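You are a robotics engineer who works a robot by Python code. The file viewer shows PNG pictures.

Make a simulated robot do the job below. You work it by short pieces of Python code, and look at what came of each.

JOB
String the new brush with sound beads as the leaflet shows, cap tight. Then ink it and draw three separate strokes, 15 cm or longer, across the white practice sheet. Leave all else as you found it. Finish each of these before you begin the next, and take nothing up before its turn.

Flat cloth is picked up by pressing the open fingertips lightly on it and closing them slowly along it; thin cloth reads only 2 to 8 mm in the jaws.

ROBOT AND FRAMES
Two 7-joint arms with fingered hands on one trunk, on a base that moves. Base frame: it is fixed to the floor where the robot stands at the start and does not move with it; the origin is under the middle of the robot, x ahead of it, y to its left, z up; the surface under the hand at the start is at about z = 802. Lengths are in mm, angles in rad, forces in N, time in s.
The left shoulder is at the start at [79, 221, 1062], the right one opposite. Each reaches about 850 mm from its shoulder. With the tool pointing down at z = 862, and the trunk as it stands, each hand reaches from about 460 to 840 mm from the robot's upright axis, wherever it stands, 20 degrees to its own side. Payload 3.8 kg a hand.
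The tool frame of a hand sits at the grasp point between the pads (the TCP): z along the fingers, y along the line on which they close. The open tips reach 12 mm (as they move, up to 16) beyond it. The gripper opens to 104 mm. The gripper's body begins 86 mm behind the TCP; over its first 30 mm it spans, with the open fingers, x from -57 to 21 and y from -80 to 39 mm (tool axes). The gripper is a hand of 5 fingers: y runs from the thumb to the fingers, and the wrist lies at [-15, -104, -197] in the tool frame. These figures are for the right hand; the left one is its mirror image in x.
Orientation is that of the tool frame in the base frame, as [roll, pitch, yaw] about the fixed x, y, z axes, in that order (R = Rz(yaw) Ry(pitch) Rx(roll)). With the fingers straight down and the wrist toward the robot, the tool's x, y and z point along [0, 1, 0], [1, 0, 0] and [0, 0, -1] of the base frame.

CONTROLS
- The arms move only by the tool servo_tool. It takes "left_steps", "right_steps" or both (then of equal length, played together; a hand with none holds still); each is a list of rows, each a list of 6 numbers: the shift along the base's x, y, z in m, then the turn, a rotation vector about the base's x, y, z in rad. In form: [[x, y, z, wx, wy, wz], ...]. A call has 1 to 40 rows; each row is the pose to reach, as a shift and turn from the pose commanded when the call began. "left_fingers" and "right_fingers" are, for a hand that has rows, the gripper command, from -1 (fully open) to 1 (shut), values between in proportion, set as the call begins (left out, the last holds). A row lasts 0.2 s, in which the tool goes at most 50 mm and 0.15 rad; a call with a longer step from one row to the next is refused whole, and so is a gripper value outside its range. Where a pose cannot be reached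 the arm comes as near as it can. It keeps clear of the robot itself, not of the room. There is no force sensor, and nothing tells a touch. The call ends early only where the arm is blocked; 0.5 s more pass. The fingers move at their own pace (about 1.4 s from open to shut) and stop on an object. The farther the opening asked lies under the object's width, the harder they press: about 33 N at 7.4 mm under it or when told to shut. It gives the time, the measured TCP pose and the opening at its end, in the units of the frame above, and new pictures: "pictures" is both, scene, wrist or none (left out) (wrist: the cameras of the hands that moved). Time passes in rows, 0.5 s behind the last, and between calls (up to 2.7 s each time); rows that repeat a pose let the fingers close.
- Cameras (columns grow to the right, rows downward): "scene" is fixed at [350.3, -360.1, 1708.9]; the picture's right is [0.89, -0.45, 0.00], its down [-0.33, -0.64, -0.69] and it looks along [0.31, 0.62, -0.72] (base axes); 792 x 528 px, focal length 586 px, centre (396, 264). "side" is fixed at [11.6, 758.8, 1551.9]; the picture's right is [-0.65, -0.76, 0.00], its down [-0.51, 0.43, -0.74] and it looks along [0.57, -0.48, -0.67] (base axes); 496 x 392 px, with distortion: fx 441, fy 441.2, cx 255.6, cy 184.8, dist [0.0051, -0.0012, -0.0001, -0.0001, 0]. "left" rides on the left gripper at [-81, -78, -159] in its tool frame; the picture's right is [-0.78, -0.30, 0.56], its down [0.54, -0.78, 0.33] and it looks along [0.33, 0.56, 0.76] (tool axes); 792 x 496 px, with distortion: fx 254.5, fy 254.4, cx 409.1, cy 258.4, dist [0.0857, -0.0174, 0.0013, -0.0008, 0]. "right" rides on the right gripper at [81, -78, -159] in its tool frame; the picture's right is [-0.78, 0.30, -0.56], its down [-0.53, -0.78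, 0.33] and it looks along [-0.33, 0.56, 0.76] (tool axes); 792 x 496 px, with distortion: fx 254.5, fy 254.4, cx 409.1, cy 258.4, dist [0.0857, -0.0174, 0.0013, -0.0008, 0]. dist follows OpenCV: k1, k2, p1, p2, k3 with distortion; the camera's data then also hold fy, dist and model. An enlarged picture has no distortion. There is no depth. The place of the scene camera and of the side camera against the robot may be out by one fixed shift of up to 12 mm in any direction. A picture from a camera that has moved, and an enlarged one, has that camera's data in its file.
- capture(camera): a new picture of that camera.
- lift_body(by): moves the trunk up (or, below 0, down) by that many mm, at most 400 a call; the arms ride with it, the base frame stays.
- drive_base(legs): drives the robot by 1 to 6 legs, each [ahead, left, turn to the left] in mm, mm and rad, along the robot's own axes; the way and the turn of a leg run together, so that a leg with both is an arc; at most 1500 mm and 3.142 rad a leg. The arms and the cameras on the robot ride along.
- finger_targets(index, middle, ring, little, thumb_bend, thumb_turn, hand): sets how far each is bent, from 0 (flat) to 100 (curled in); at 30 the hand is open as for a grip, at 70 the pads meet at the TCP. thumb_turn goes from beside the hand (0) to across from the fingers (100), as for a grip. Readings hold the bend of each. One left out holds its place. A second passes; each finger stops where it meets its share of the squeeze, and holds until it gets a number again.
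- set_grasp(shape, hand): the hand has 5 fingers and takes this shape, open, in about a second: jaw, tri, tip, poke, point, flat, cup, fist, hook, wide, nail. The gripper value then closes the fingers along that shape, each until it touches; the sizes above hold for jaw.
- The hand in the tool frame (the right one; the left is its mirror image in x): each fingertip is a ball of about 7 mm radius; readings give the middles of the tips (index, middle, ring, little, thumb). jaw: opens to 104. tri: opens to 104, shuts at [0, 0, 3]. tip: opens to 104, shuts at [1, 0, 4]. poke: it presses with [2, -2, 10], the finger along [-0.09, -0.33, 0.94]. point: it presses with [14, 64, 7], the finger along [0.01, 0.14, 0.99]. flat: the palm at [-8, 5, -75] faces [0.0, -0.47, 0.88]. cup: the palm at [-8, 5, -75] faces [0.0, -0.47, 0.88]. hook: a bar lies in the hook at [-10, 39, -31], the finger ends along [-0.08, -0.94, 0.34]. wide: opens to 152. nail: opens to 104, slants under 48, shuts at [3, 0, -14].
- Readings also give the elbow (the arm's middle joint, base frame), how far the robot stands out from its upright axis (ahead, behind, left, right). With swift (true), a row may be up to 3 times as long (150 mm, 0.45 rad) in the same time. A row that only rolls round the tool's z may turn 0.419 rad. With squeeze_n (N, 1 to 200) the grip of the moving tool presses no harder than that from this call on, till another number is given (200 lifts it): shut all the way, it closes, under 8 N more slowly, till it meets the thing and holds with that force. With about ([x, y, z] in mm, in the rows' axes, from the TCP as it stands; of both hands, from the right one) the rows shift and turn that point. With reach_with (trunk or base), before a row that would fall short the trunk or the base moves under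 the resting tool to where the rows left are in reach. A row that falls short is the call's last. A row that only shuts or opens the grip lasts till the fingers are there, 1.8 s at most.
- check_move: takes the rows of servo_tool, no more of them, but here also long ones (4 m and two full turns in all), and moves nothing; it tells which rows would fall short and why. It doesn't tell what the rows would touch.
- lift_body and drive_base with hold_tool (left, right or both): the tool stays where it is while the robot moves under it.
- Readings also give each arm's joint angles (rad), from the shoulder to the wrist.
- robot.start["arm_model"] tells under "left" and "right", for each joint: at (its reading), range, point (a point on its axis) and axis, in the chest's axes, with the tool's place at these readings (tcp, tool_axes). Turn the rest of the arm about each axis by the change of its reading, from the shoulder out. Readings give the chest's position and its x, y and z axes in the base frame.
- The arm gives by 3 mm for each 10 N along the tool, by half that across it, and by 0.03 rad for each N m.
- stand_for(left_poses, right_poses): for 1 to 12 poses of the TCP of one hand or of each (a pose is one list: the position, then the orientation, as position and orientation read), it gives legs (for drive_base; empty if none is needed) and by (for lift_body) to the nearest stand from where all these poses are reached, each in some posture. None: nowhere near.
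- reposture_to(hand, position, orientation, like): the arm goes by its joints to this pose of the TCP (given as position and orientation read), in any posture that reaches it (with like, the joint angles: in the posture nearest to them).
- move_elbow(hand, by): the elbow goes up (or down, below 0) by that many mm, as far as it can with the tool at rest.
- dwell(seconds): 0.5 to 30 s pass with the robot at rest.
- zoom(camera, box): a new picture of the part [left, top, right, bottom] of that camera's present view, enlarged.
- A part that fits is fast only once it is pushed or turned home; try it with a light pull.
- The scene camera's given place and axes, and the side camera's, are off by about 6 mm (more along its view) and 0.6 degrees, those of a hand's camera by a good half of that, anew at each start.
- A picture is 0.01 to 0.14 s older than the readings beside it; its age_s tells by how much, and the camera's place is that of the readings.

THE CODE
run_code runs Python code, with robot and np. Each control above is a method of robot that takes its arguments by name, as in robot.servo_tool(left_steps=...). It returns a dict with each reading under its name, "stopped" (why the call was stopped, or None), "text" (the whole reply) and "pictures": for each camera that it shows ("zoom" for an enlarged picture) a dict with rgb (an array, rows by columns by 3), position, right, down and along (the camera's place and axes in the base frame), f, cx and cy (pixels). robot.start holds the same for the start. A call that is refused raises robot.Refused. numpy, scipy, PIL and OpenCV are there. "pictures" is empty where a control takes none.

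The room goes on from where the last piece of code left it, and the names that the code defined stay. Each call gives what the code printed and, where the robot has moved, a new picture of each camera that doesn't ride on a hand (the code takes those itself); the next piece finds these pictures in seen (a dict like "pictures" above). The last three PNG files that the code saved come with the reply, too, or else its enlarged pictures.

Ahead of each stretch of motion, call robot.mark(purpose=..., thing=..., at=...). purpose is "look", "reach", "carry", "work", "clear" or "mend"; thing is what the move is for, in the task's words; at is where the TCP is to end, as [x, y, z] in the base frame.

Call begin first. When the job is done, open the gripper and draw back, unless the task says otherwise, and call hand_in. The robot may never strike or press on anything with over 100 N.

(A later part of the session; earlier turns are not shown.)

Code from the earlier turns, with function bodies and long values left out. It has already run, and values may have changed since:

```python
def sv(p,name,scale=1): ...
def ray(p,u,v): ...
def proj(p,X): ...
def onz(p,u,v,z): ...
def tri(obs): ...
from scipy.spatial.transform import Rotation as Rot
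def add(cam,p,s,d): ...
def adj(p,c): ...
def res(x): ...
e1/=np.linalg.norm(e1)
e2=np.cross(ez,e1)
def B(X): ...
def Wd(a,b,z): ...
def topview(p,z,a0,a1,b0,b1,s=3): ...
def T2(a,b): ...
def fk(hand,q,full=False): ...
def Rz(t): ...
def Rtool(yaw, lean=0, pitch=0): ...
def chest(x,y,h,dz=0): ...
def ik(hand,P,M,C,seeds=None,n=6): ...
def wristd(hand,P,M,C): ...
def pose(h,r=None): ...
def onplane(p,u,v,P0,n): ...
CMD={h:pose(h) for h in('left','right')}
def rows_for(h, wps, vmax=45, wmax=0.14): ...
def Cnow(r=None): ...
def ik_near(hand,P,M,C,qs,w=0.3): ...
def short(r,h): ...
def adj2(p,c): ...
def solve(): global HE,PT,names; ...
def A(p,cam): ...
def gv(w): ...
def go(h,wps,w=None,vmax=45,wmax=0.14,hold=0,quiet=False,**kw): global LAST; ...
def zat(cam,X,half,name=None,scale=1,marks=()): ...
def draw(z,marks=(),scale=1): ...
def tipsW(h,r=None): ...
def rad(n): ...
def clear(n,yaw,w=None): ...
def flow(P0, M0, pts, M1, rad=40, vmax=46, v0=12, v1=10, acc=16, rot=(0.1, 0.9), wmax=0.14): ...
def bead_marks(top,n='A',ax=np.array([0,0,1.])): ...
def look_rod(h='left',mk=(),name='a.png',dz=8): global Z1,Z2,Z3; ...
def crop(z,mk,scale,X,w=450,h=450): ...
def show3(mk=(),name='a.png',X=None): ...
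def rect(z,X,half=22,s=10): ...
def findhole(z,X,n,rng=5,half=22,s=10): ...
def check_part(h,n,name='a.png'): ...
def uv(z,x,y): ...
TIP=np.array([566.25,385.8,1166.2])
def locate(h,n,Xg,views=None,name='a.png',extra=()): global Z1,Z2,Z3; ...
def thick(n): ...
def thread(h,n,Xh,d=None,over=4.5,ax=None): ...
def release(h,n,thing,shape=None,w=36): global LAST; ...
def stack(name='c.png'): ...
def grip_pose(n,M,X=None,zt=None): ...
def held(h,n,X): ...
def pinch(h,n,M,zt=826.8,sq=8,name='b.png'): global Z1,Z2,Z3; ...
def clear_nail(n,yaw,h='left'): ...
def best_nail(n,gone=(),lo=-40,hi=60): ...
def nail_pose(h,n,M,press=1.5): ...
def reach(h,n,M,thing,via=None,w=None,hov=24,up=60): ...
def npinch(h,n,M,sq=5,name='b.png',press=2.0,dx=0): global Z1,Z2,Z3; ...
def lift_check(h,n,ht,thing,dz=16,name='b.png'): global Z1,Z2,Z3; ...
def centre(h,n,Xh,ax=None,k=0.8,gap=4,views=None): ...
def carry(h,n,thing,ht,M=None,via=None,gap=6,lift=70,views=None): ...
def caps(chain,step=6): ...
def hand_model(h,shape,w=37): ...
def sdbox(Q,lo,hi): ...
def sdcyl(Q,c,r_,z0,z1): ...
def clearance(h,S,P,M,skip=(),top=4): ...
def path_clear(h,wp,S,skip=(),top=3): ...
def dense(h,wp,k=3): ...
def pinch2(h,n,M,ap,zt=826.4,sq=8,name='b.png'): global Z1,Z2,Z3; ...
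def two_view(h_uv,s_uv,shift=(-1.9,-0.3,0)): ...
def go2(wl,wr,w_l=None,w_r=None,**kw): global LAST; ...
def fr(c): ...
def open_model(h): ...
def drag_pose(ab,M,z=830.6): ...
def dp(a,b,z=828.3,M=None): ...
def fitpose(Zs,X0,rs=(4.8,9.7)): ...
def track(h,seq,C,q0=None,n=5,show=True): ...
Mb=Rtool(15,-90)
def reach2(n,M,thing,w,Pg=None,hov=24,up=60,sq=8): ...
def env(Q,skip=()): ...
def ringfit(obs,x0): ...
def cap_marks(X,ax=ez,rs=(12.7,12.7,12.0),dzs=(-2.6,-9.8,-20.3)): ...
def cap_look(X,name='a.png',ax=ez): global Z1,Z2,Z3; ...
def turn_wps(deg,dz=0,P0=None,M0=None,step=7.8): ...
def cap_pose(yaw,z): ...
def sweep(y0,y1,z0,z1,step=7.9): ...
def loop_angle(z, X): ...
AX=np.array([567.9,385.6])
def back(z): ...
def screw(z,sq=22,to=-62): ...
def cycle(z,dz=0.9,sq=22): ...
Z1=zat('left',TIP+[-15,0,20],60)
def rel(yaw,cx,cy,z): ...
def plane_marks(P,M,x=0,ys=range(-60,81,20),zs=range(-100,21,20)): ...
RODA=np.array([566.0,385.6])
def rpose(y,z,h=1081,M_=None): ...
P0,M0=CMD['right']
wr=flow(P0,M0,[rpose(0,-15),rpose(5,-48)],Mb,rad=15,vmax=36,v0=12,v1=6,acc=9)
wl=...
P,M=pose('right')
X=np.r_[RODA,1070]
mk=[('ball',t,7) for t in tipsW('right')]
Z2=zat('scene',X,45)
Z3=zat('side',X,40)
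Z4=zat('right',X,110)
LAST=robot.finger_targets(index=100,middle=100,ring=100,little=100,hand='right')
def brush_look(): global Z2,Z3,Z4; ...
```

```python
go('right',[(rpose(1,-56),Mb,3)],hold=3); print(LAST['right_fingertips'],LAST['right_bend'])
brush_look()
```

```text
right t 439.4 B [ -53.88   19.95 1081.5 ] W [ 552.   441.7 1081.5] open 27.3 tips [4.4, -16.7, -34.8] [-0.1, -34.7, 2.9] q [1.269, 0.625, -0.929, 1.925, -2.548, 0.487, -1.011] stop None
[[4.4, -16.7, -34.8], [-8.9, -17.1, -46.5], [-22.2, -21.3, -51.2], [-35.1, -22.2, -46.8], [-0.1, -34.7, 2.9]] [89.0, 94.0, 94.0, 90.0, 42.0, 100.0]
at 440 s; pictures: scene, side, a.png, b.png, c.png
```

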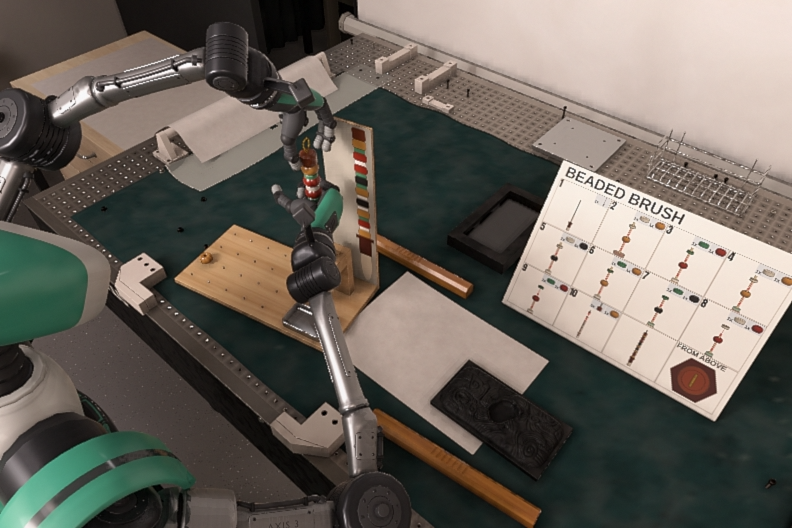

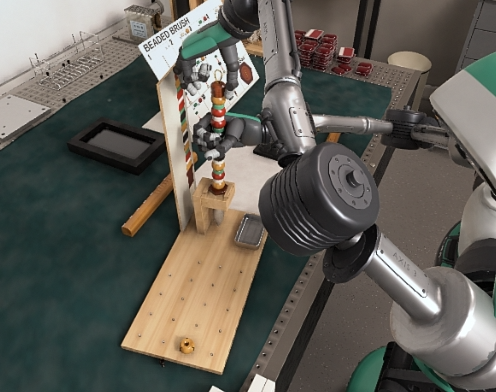

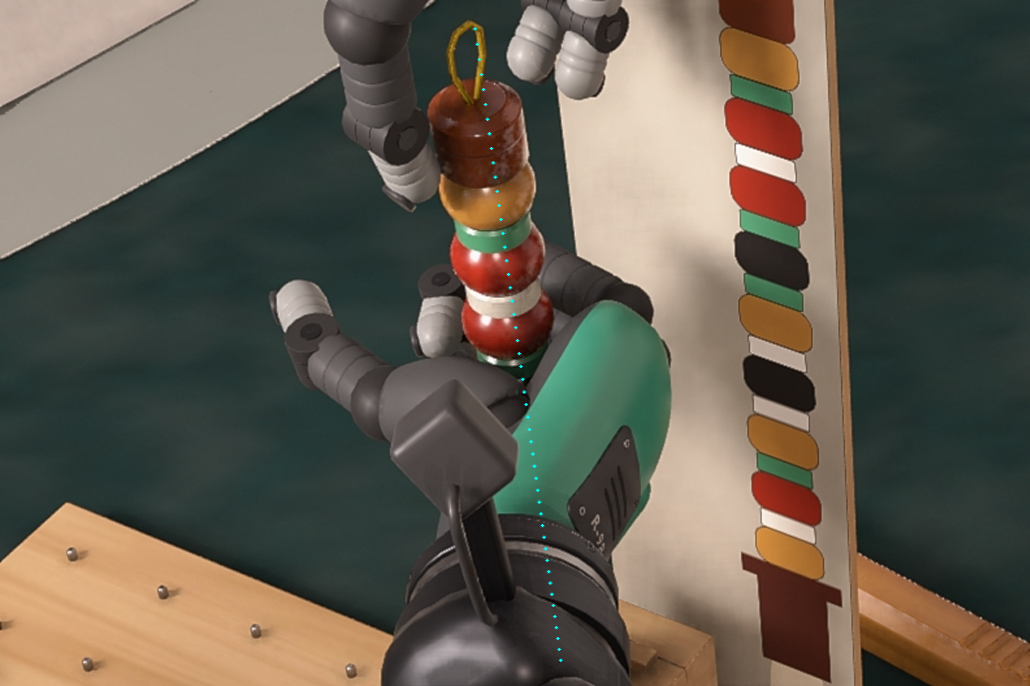

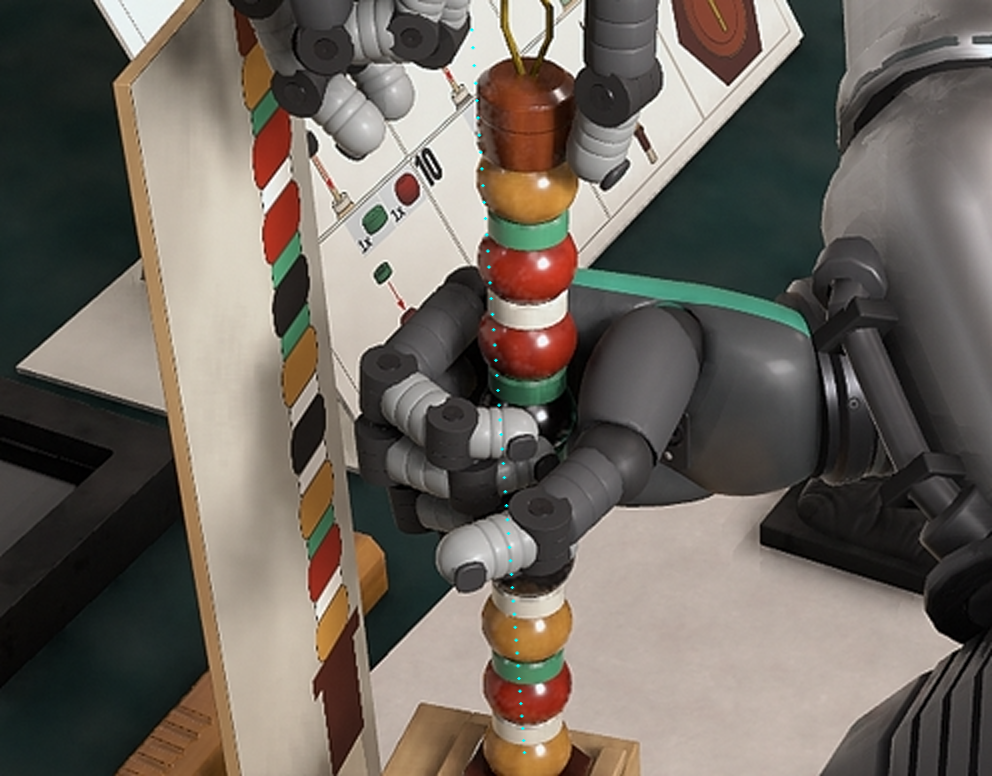

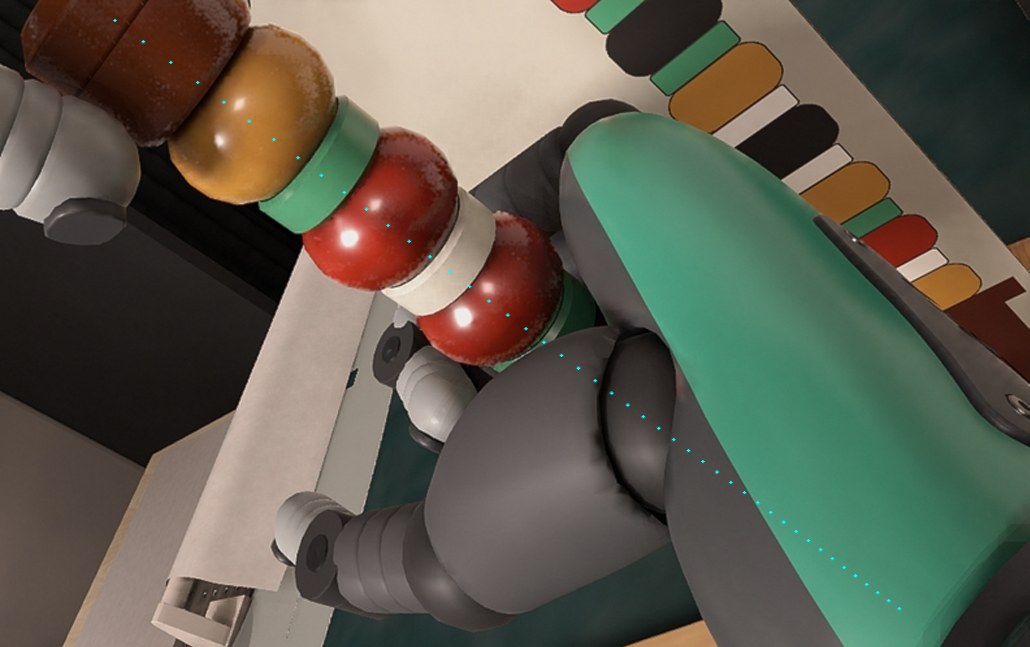

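```python
aS,aD=A(Z2,'scene'),A(Z3,'side')
Xcap,e=tri([(aS,473/1.3,101/1.3),(aD,528/2,73/2)]); print('cap top',Xcap-TIP,e)
zc=zat('side',Wd(0,0,945),22,'a.png',scale=2,marks=[('ring',Wd(0,0,944.5),20),('ball',Wd(0,0,953.2),13.1)])
P,M=pose('right'); Xcol=np.r_[RODA,944.5]; u=(Xcap-Xcol)/np.linalg.norm(Xcap-Xcol)
print('axis in tool',M.T@u,'point at x=-15',M.T@(Xcol+u*(P[2]-15-Xcol[2])-P), 'orientation err',Rot.from_matrix(M@Mb.T).as_rotvec()*57.3,P-CMD['right'][0])
zat('side',Wd(0,0,880),40,'b.png',scale=2,marks=[('pts',[np.r_[RODA,k] for k in range(820,960,5)])]);
```

```text
cap top [ -6.96 -12.19  14.96] [0.29, 0.29]
axis in tool [ 1.   -0.02 -0.05] point at x=-15 [-15.47  -6.38 -62.77] orientation err [-0.07 -1.07  0.16] [1.46 2.27 0.5 ]
at 440 s; pictures: a.png, b.png
```

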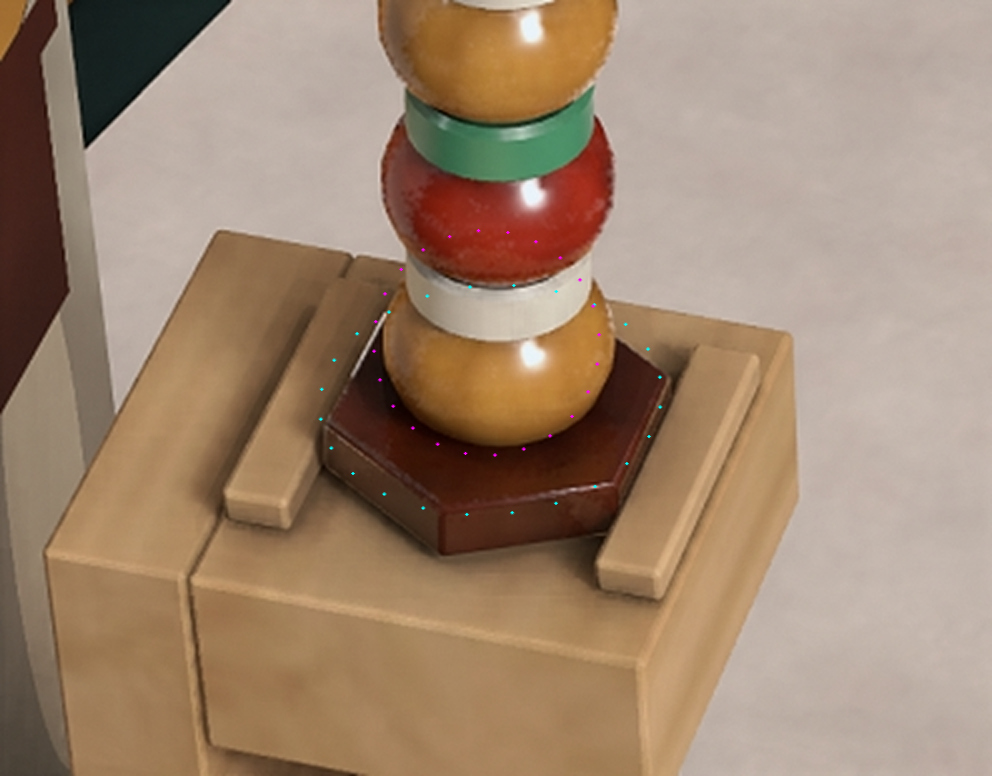

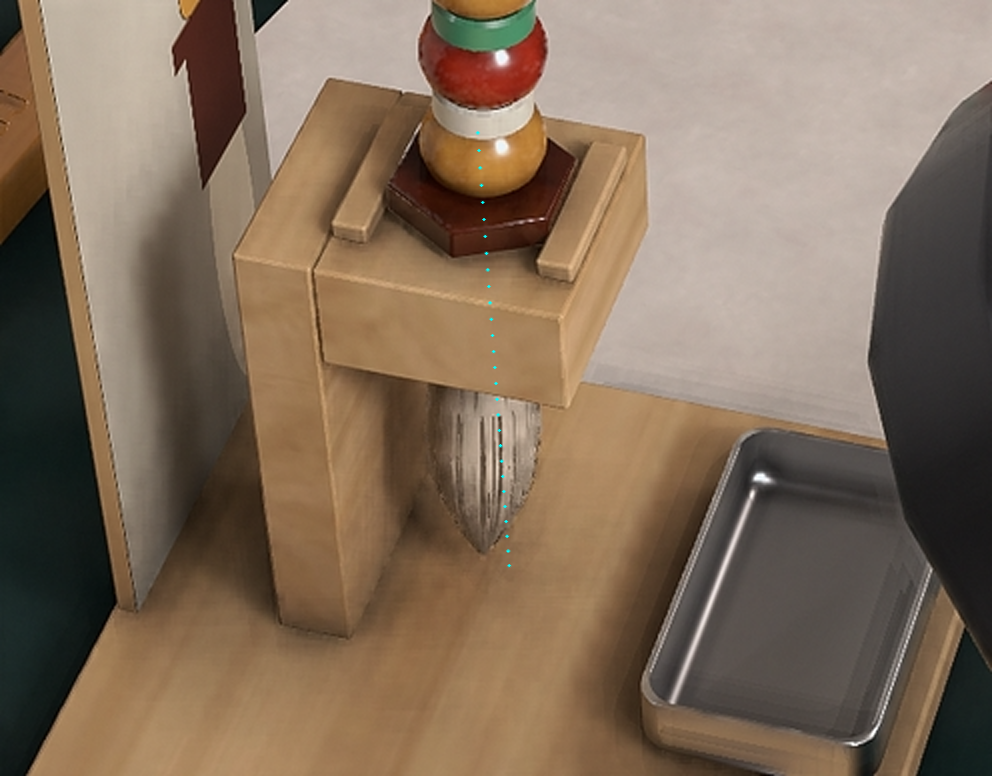

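```python
RT=np.array([-15,-6.0,-62.8])
def gpose(Xg,M_): return np.array(Xg,float)-M_@RT
GZ=1066.0
Mb2=Mb@Rz(-2.5)
go('right',[(gpose(np.r_[RODA,GZ],Mb2),Mb2,3.5)],hold=1); print(LAST['right_fingertips'],LAST['right_bend'])
P,M=pose('right'); print('orientation err',Rot.from_matrix(M@Mb2.T).as_rotvec()*57.3,P-CMD['right'][0])
cap_look(TIP+[0,0,14.5]); zat('side',Wd(0,0,880),40,'b.png',scale=2,marks=[('pts',[np.r_[RODA,k] for k in range(820,960,5)])]); print(loop_angle(Z2,TIP+[0,0,14.5]),loop_angle(Z1,TIP+[0,0,14.5]))
```

```text
right t 441.4 B [ -58.98   24.19 1082.9 ] W [ 552.6  448.3 1082.9] open 47.8 tips [4.6, -7.6, -53.6] [-0.1, -34.7, 2.9] q [1.271, 0.599, -0.935, 1.895, -2.576, 0.466, -1.023] stop None
[[4.6, -7.6, -53.6], [-9.8, -11.0, -53.2], [-25.5, -16.1, -56.3], [-36.4, -24.4, -49.0], [-0.1, -34.7, 2.9]] [97.0, 97.0, 96.0, 91.0, 43.0, 100.0]
orientation err [-0.22 -0.29  0.22] [-2.3   0.66  1.65]
[(0.63, 36), (0.63, 34), (0.62, 32)] [(0.4, 68), (0.39, 70), (0.39, 66)]
at 441 s; pictures: scene, side, a.png, b.png
```

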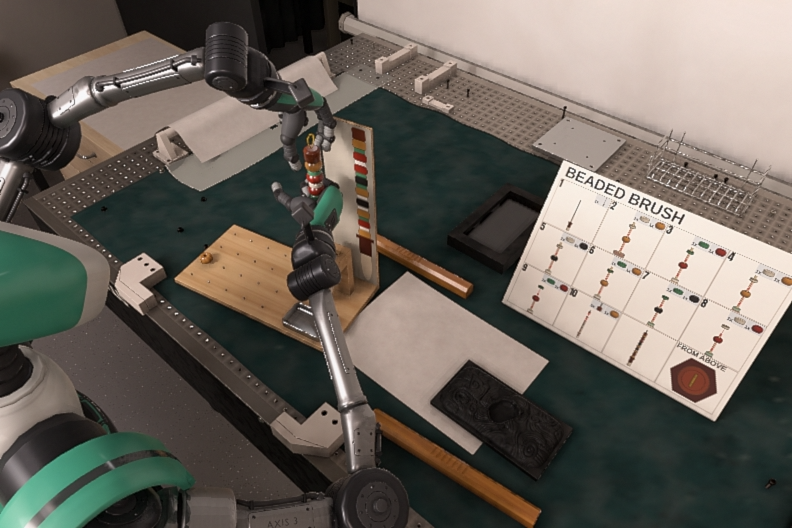

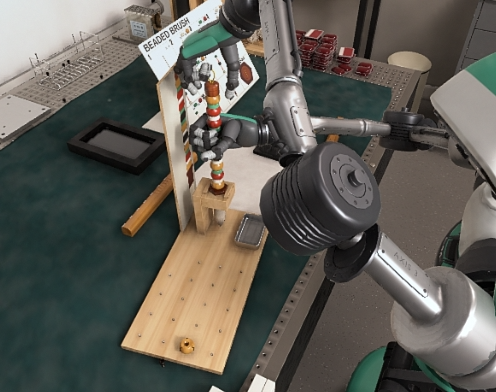

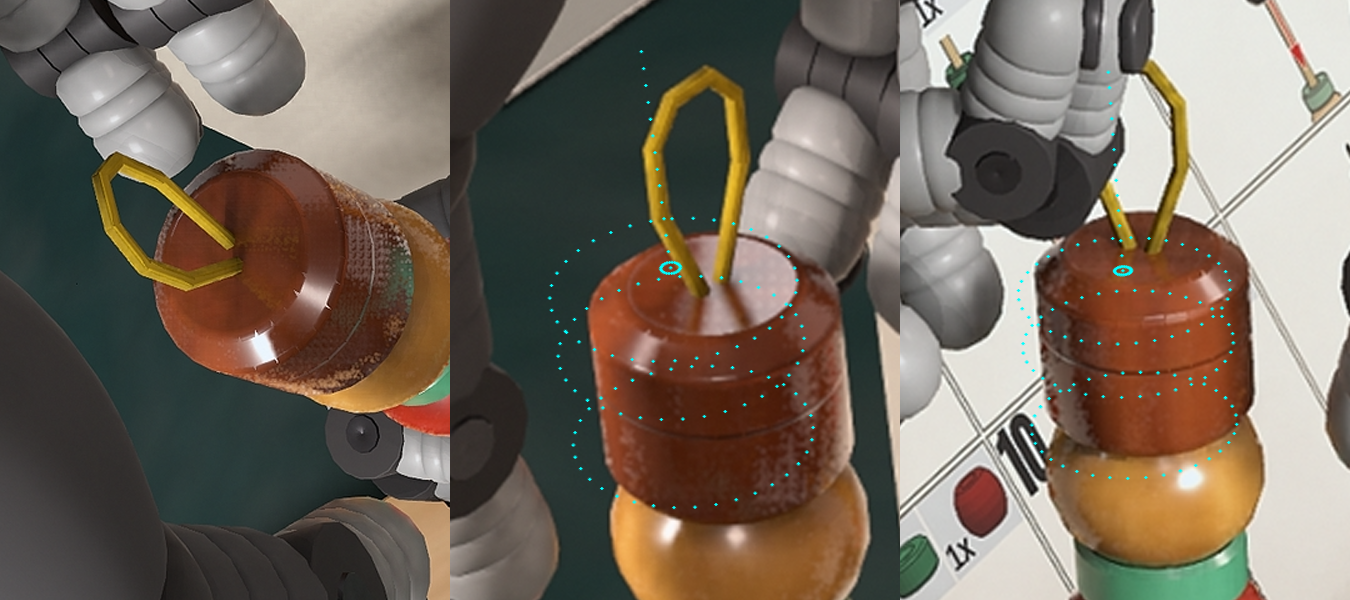

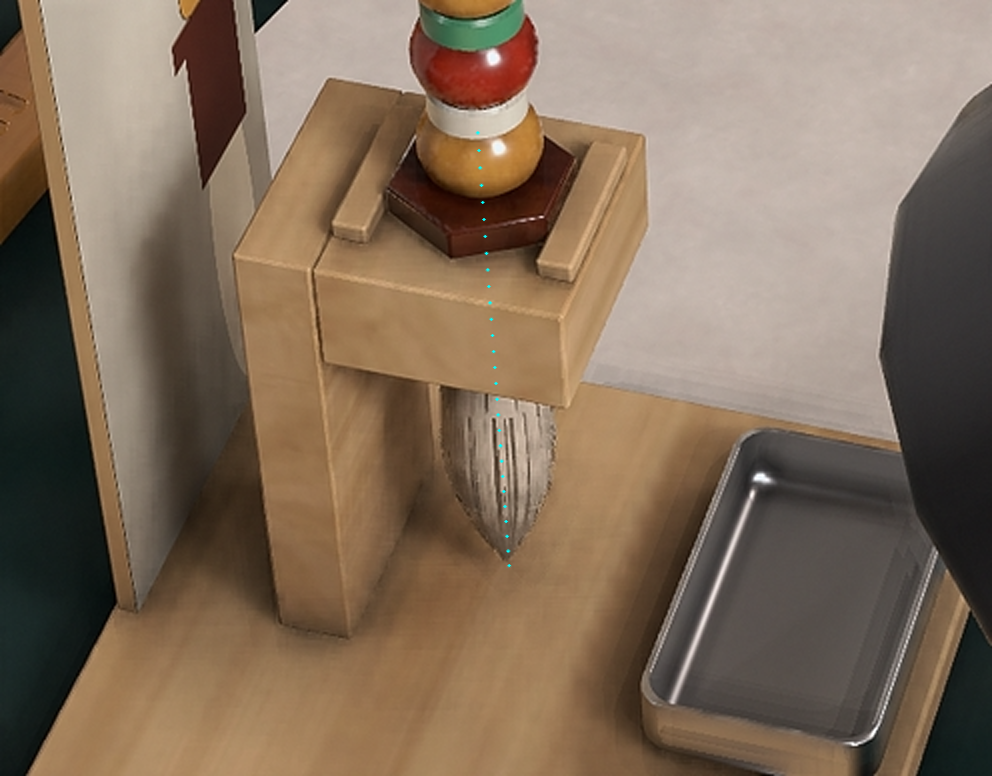

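```python
X=np.r_[RODA,1066]; mk=[('ball',t,7) for t in tipsW('right')]
zat('side',X,30,'a.png',scale=2,marks=mk); zat('scene',X+[0,0,10],30,'b.png',scale=1.3,marks=mk)
z=robot.capture(camera='left')['pictures']['left']; zat('left',X,70,'c.png',scale=1.3,marks=mk);
```

```text
at 441 s; pictures: a.png, b.png, c.png
```

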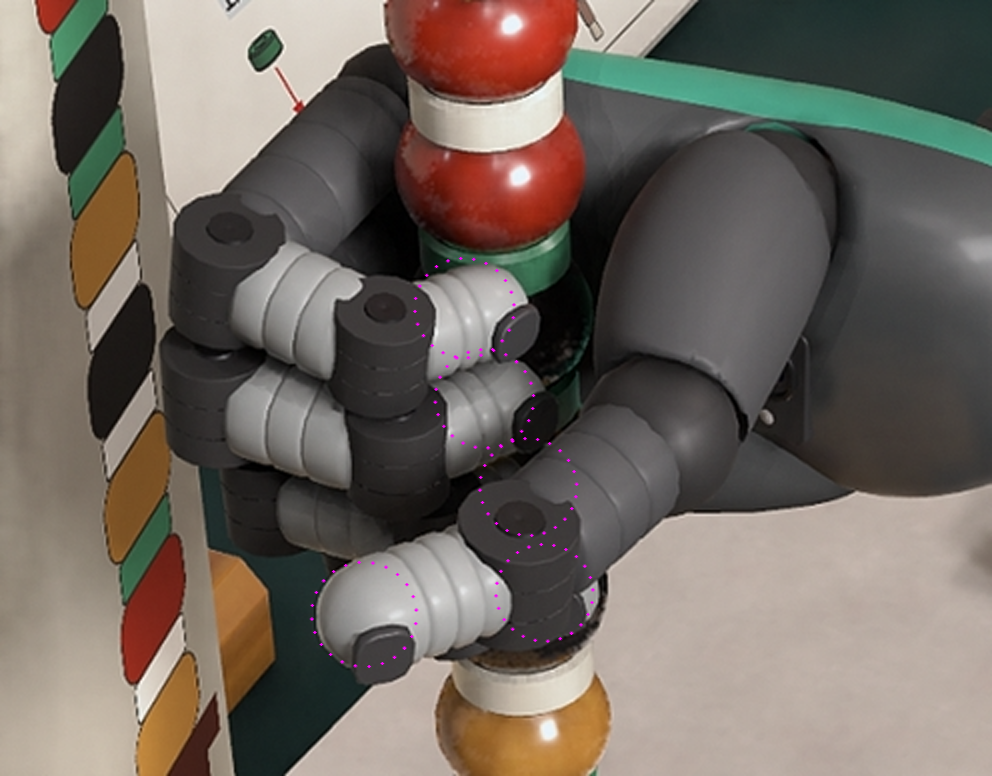

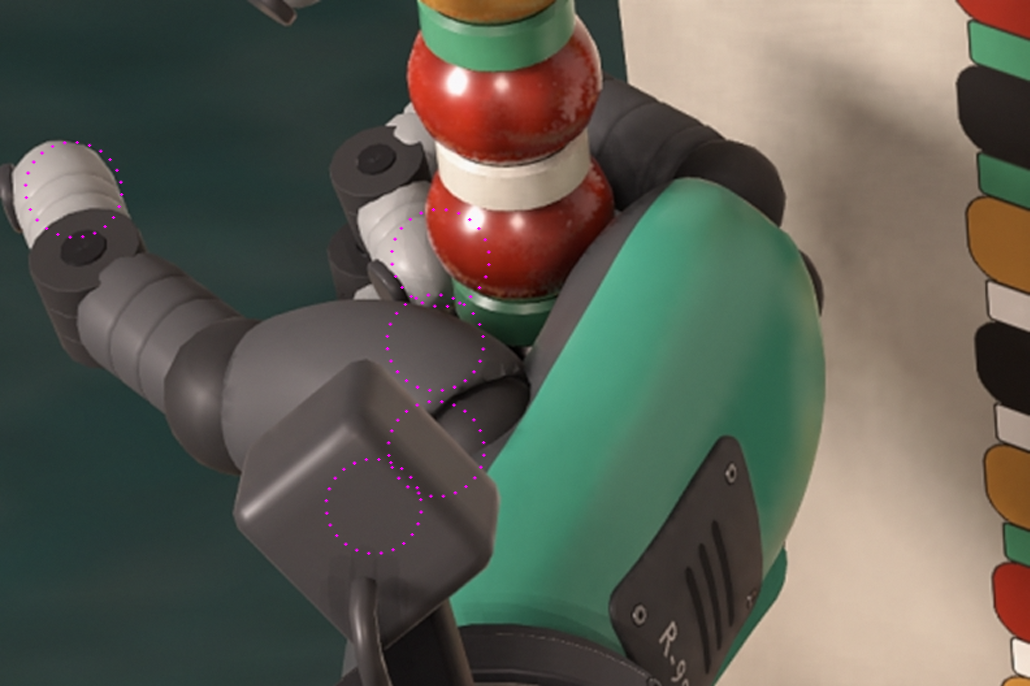

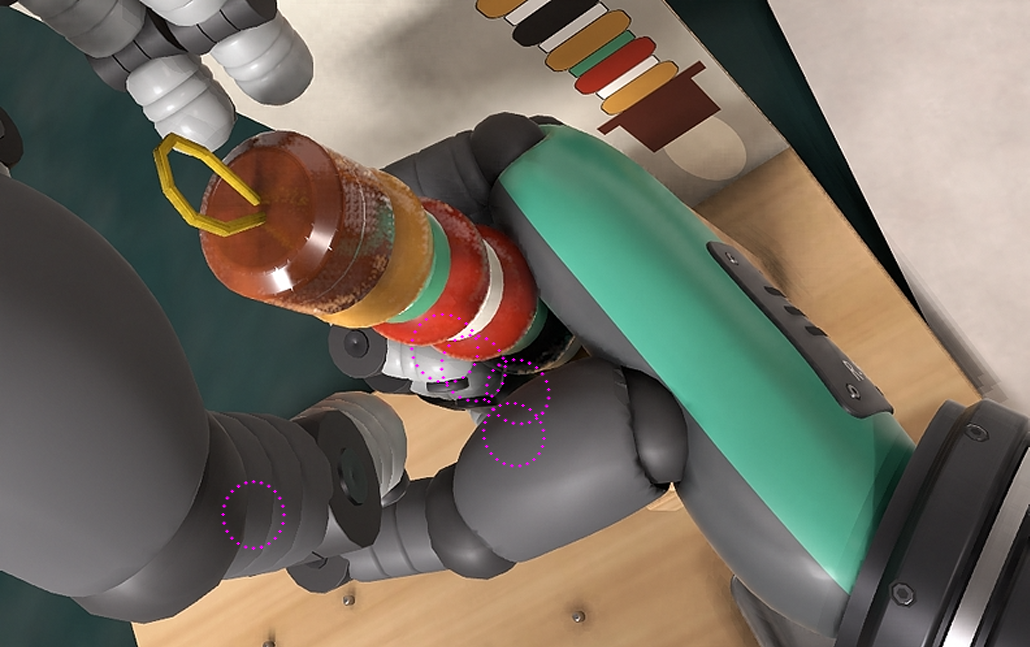

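```python
cap_look(TIP+[0,0,14.5])
Xcap,e=tri([uv(Z2,713-450,288),uv(Z3,1141-900,252)]); print(Xcap-TIP,e)
print('loop before',loop_angle(Z2,Xcap),loop_angle(Z1,Xcap))
Zbef=zat('scene',Xcap+[0,0,8],20); Zbef3=zat('side',Wd(0,0,945),16)
AX0=AX.copy(); AX=AX0+(Xcap-TIP)[:2]
robot.mark(purpose='work',thing='cap',at=[float(x) for x in cap_pose(0,1171)[0]])
go('left',[(*cap_pose(30,1171),3)],w=38,quiet=True)
go('left',[CMD['left']]+sweep(30,-2,1171,1170.6,step=7),w=0,squeeze_n=28); print(LAST['left_fingertips'],'orientation err',Rot.from_matrix(pose('left')[1]@CMD['left'][1].T).as_rotvec()*57.3)
cap_look(Xcap,'b.png')
robot.mark(purpose='clear',thing='cap',at=[float(x) for x in CMD['left'][0]])
go('left',[CMD['left']],w=56,squeeze_n=200,quiet=True); print(LAST['right_fingertips'],LAST['right_bend'])
Zaft=zat('scene',Xcap+[0,0,8],20); Zaft3=zat('side',Wd(0,0,945),16); Z1=zat('left',Xcap,50); Z2=zat('scene',Xcap,30)
print('loop after',loop_angle(Z2,Xcap),loop_angle(Z1,Xcap))
sv(np.hstack([Zbef['rgb'][:,150:650],Zaft['rgb'][:,150:650]]),'a.png'); sv(np.hstack([Zbef3['rgb'],Zaft3['rgb']]),'c.png')
```

```text
[ 2.8  -4.75 14.09] [0.02, 0.02]
loop before [(0.67, 34), (0.66, 36), (0.66, 32)] [(0.83, 34), (0.82, 32), (0.81, 36)]
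left t 444.8 B [   8.32    1.68 1172.7 ] W [ 572.2  380.1 1172.7] open 0.2 tips [-12.8, 11.4, 6.6] [-6.3, -18.1, 5.7] q [2.405, 0.33, -1.51, 1.187, 1.695, -1.426, 0.503] stop None
[[-12.8, 11.4, 6.6], [9.3, 12.6, 5.5], [24.3, -7.5, -59.0], [37.0, -6.8, -66.2], [-6.3, -18.1, 5.7]] orientation err [ 0.16 -0.44  0.12]
[[5.0, -7.5, -53.9], [-9.3, -10.4, -53.1], [-26.1, -15.6, -54.8], [-36.3, -25.1, -50.0], [-0.1, -34.7, 2.9]] [98.0, 97.0, 96.0, 91.0, 43.0, 100.0]
loop after [(0.63, 32), (0.62, 30), (0.61, 34)] [(0.83, 30), (0.83, 28), (0.8, 26)]
at 446 s; pictures: scene, side, b.png, a.png, c.png
```

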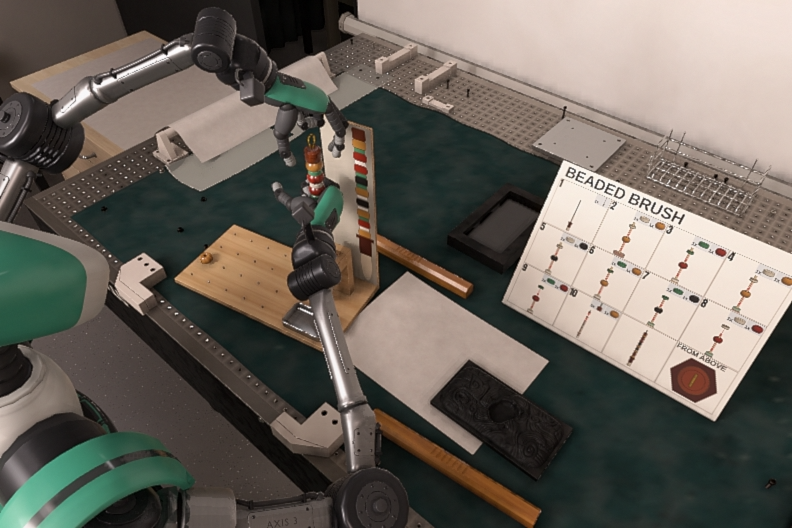

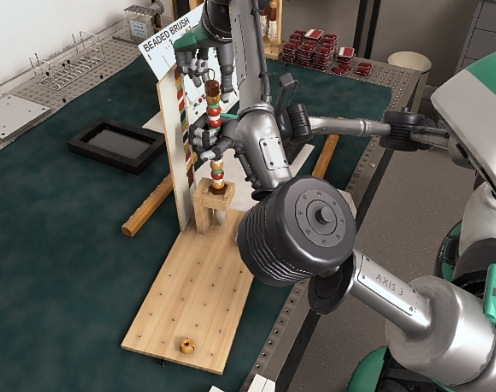

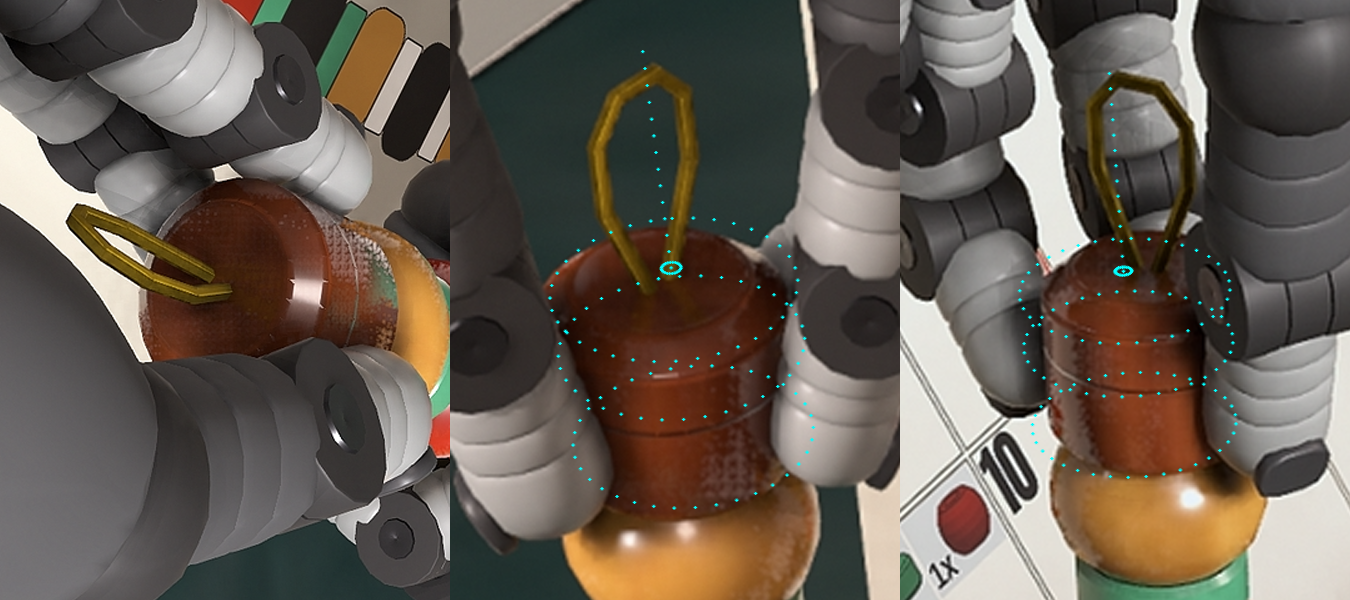

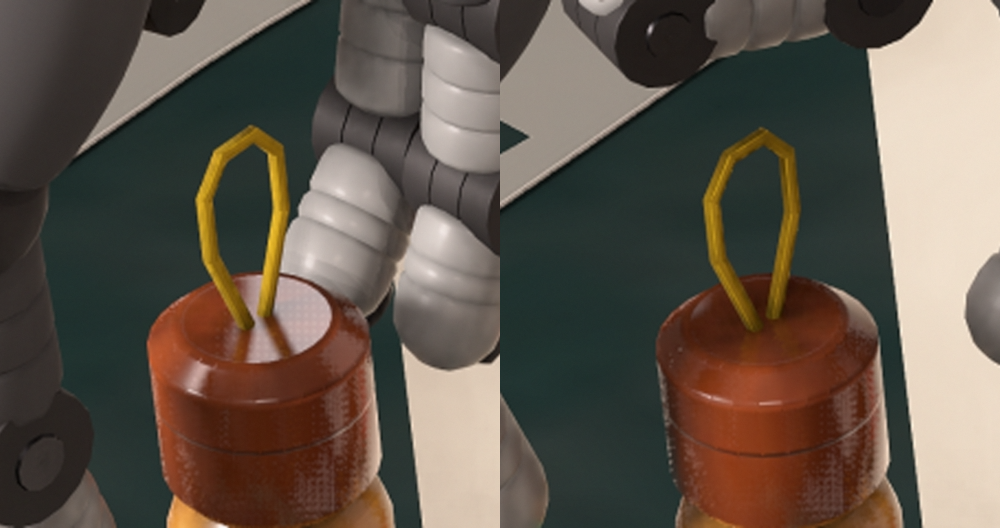

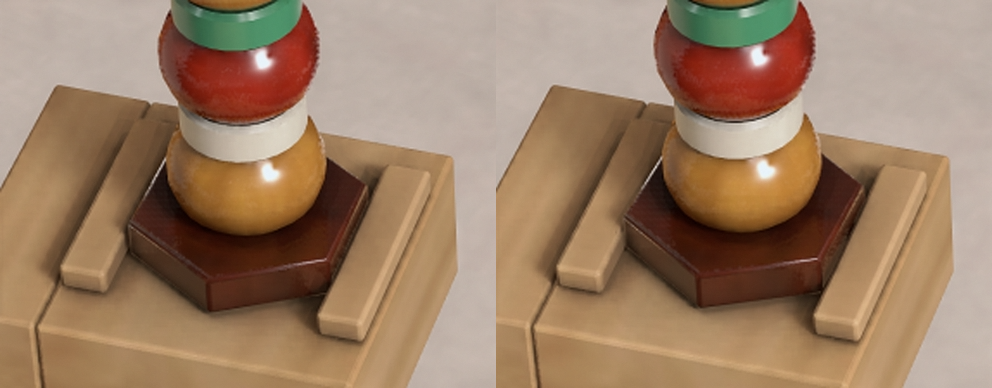

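```python
P0,M0=CMD['left']; Prest=Wd(-235,-95,1030); Mrest=Rtool(-5)
wp=flow(P0,M0,[P0-e1*75+e2*4+[0,0,18],Prest],Mrest,rad=50)
c=robot.check_move(left_steps=rows_for('left',wp))['text']; print(c[:100],len(wp))
if c.startswith('every'):
    robot.mark(purpose='clear',thing='cap',at=[float(x) for x in Prest])
    go('left',wp)
    Z2=zat('scene',TIP+[0,0,14],25); Z3=zat('side',TIP+[0,0,14],25); Z5=zat('side',Wd(0,0,850),25)
    sv(np.hstack([Z2['rgb'][:,150:650],np.pad(Z3['rgb'],((0,528-Z3['rgb'].shape[0]),(0,0),(0,0))),np.pad(Z5['rgb'],((0,528-Z5['rgb'].shape[0]),(0,0),(0,0)))]),'a.png')
    z=robot.zoom(camera='scene',box=[330,165,570,325])['pictures']['zoom']; sv(z['rgb'],'b.png')
```

```text
every row is in reach
left fingertips at the last pose, as now bent (base frame): [[389.0, 514.0, 10 10
left t 448.5 B [-236.2   -95.79 1030.1 ] W [ 353.3  526.3 1030.1] open 55.1 tips [-9.4, 35.0, 5.0] [-0.2, -35.9, 3.3] q [2.229, 1.388, -1.45, 2.217, 1.703, -1.34, 0.41] stop None
at 448 s; pictures: scene, side, a.png, b.png
```

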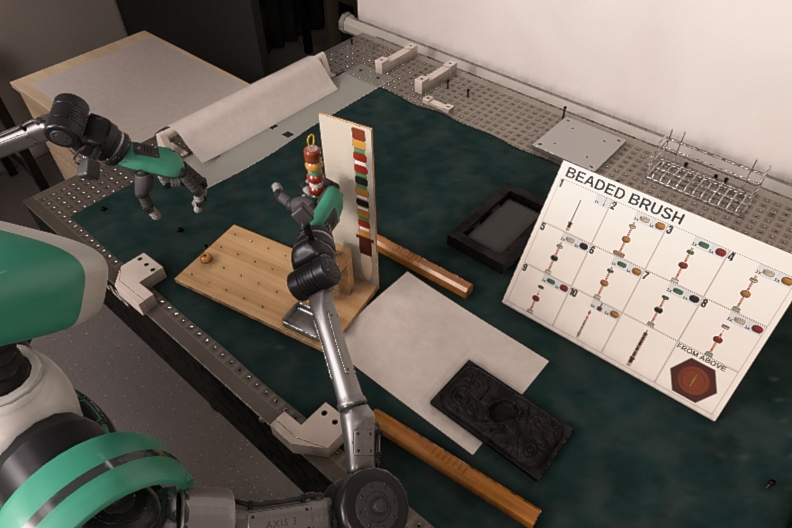

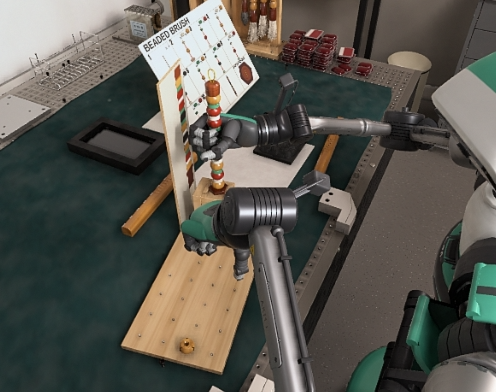

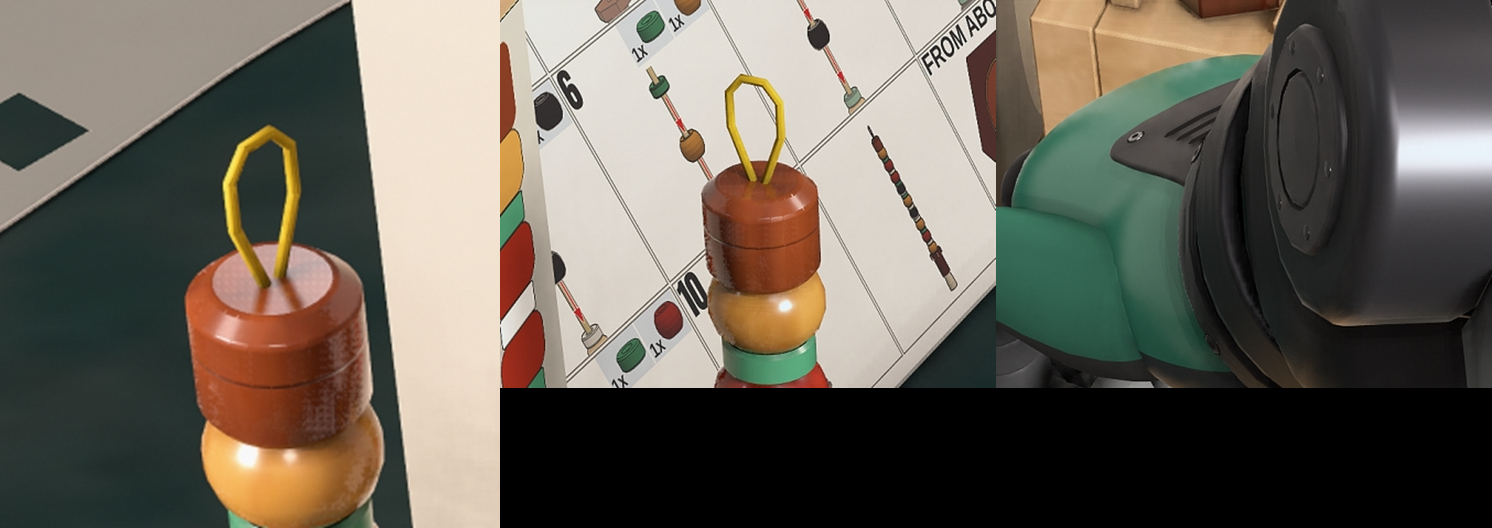

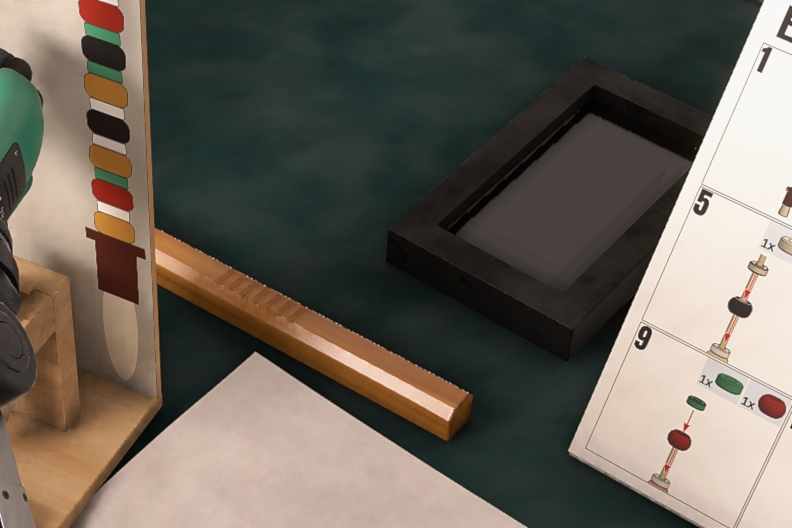

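```python
Xi=np.array([1000,405,830.])
ZI1=zat('scene',Xi,50); ZI2=zat('side',Xi,42)
def gam(im,g=0.55): return (255*(im/255.)**g).astype(np.uint8)
inner=[(890,416),(1063,490),(1113,396),(938,323)]
mk=[('pts',[np.r_[p,838] for p in inner]),('pts',[np.r_[p,822] for p in inner])]
sv(gam(draw(ZI1,mk,1.4)),'a.png'); sv(gam(draw(ZI2,mk,2.2)),'b.png')
Xs=Wd(235,0,803); ZSh=zat('scene',Xs,105)
sh=[(94,158),(427,84),(378,-149),(45,-75)]
sv(draw(ZSh,[('ring',Wd(a,b,803),3) for a,b in sh]+[('pts',[Wd(a,b,803) for a in range(100,420,20) for b in range(-120,161,20)])],1.4),'c.png')
```

```text
at 448 s; pictures: a.png, b.png, c.png
```

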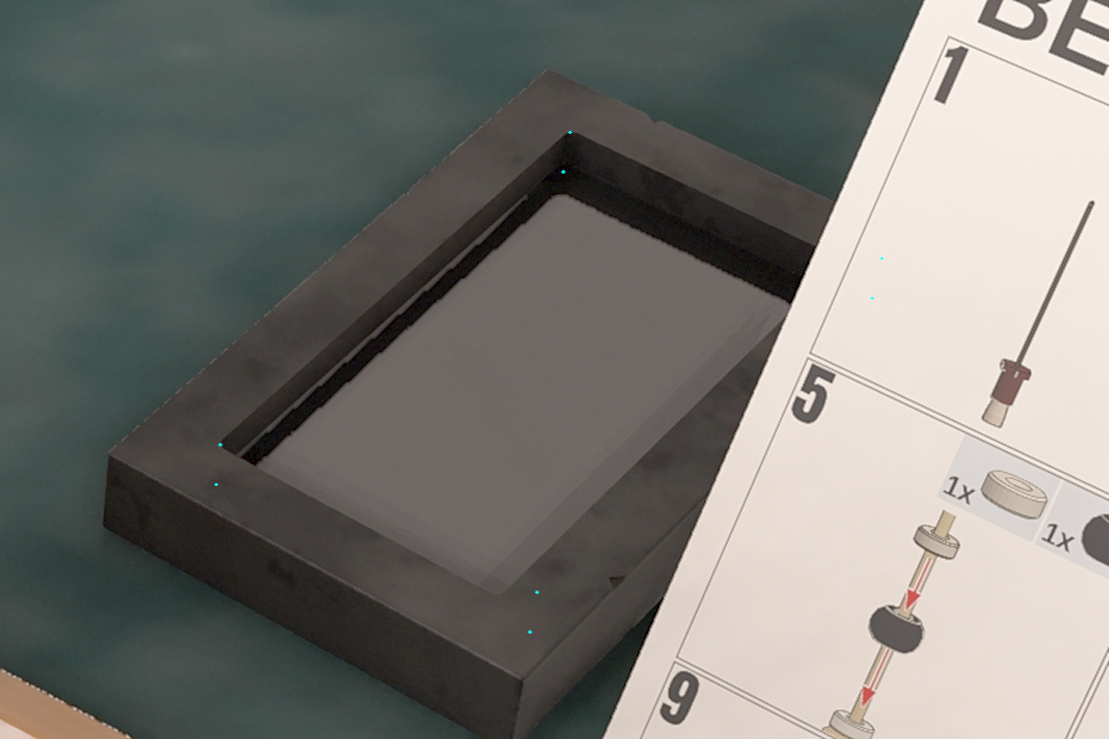

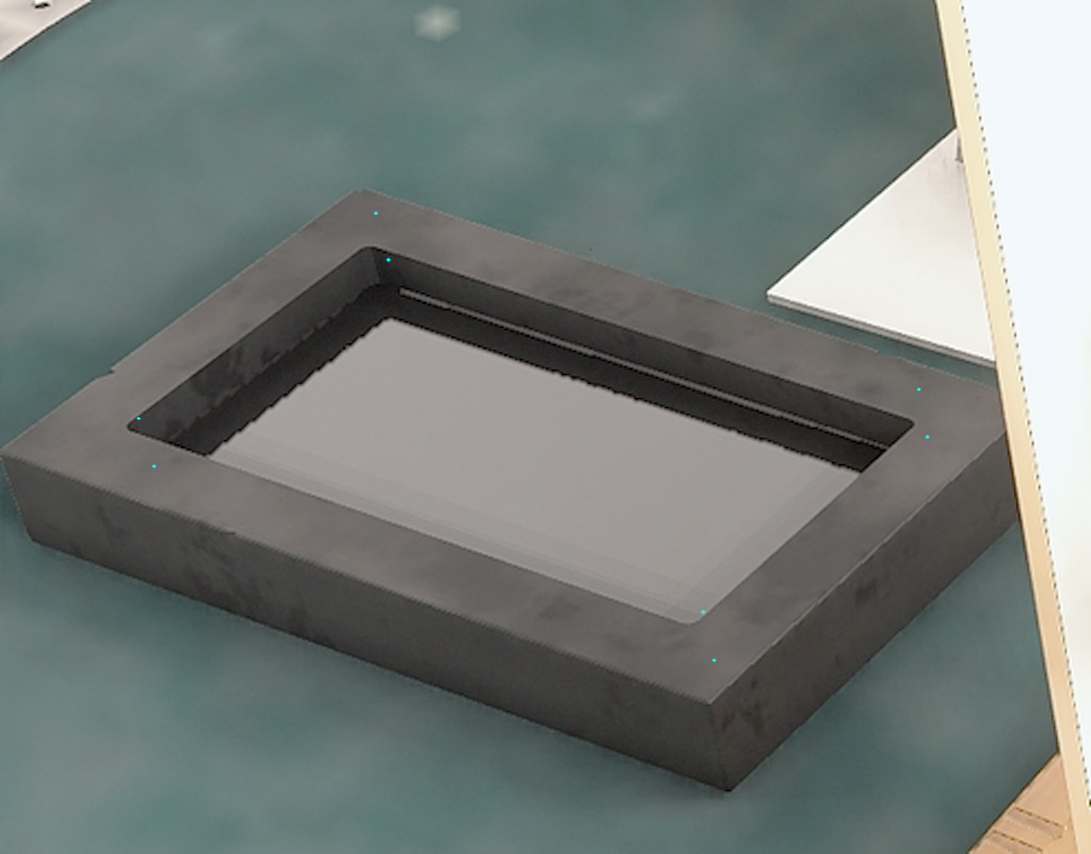

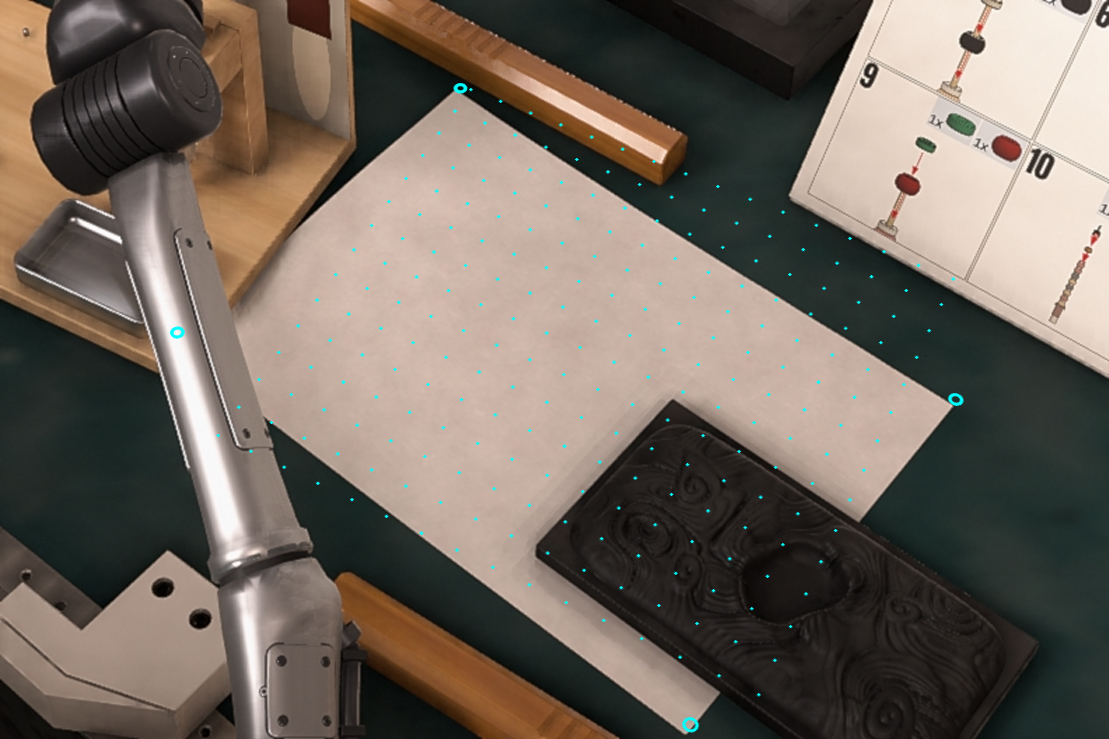

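```python
a1=A(ZI1,'scene'); a2=A(ZI2,'side')
def T(p,q): return tri([(a1,p[0]/1.4,p[1]/1.4),(a2,q[0]/2.2,q[1]/2.2)])
cs_={}
for nm,p,q in [('oFL',(549,69),(1,457)),('oNL',(109,453),(712,702)),('oNL bottom',(103,526),(729,792)),('iFL',(571,130),(125,429)),('iNL',(218,446),(693,626)),('iNR',(497,597),(918,421))]:
    X,e=T(p,q); cs_[nm]=X; print(nm,X,B(X),e)
zr=np.mean([cs_[k][2] for k in ('iFL','iNL','iNR')])
def zdown(a,X,pix):
    zs=np.arange(790,845,0.1); q=proj(a,np.c_[np.tile(X[:2],(len(zs),1)),zs]); return zs[np.argmin(np.linalg.norm(q-pix,axis=1))]
FL=onz(a1,571/1.4,131/1.4,zr); print('ink by scene',zdown(a1,FL,np.array([566,164])/1.4),(zr+zdown(a1,FL,np.array([562,193])/1.4))/2)
FR=onz(a2,371/2.2,245/2.2,zr); print(FR,'ink by side',zdown(a2,FR,np.array([381,282])/2.2),(zr+zdown(a2,FR,np.array([392,316])/2.2))/2)
a3=A(ZSh,'scene')
for p in [(458,92),(954,404),(686,733),(266,416),(536,553),(672,399)]: print(p,B(onz(a3,p[0]/1.4,p[1]/1.4,803)))
z=zat('side',Wd(260,60,803),60,'a.png',scale=2,marks=[('pts',[Wd(a,b,803) for a,b in [(94,158),(427,84),(378,-149)]])]); ZSh2=z
```

```text
oFL [1078.28  523.78  833.41] [176.79 500.05 833.41] [0.64, 0.64]
oNL [861.06 430.69 834.46] [130.37 268.33 834.46] [0.24, 0.24]
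oNL bottom [861.49 431.35 804.31] [130.07 269.06 804.31] [0.03, 0.03]
iFL [1066.13  493.61  834.8 ] [194.76 472.95 834.8 ] [0.34, 0.34]
iNL [891.3  419.05 834.28] [157.09 286.65 834.28] [0.12, 0.12]
iNR [929.07 329.03 835.02] [252.66 266.74 835.02] [0.21, 0.21]
ink by scene 821.3000000000071 822.1007614498467
[1104.    402.76  834.7 ] ink by side 822.0000000000073 822.4007614498468
(458, 92) [ 94.14 154.54 803.  ]
(954, 404) [427.09  80.76 803.  ]
(686, 733) [ 377.82 -153.73  803.  ]
(266, 416) [115.38 -97.91 803.  ]
(536, 553) [ 275.01 -102.77  803.  ]
(672, 399) [296.63  13.15 803.  ]
at 448 s; pictures: a.png
```

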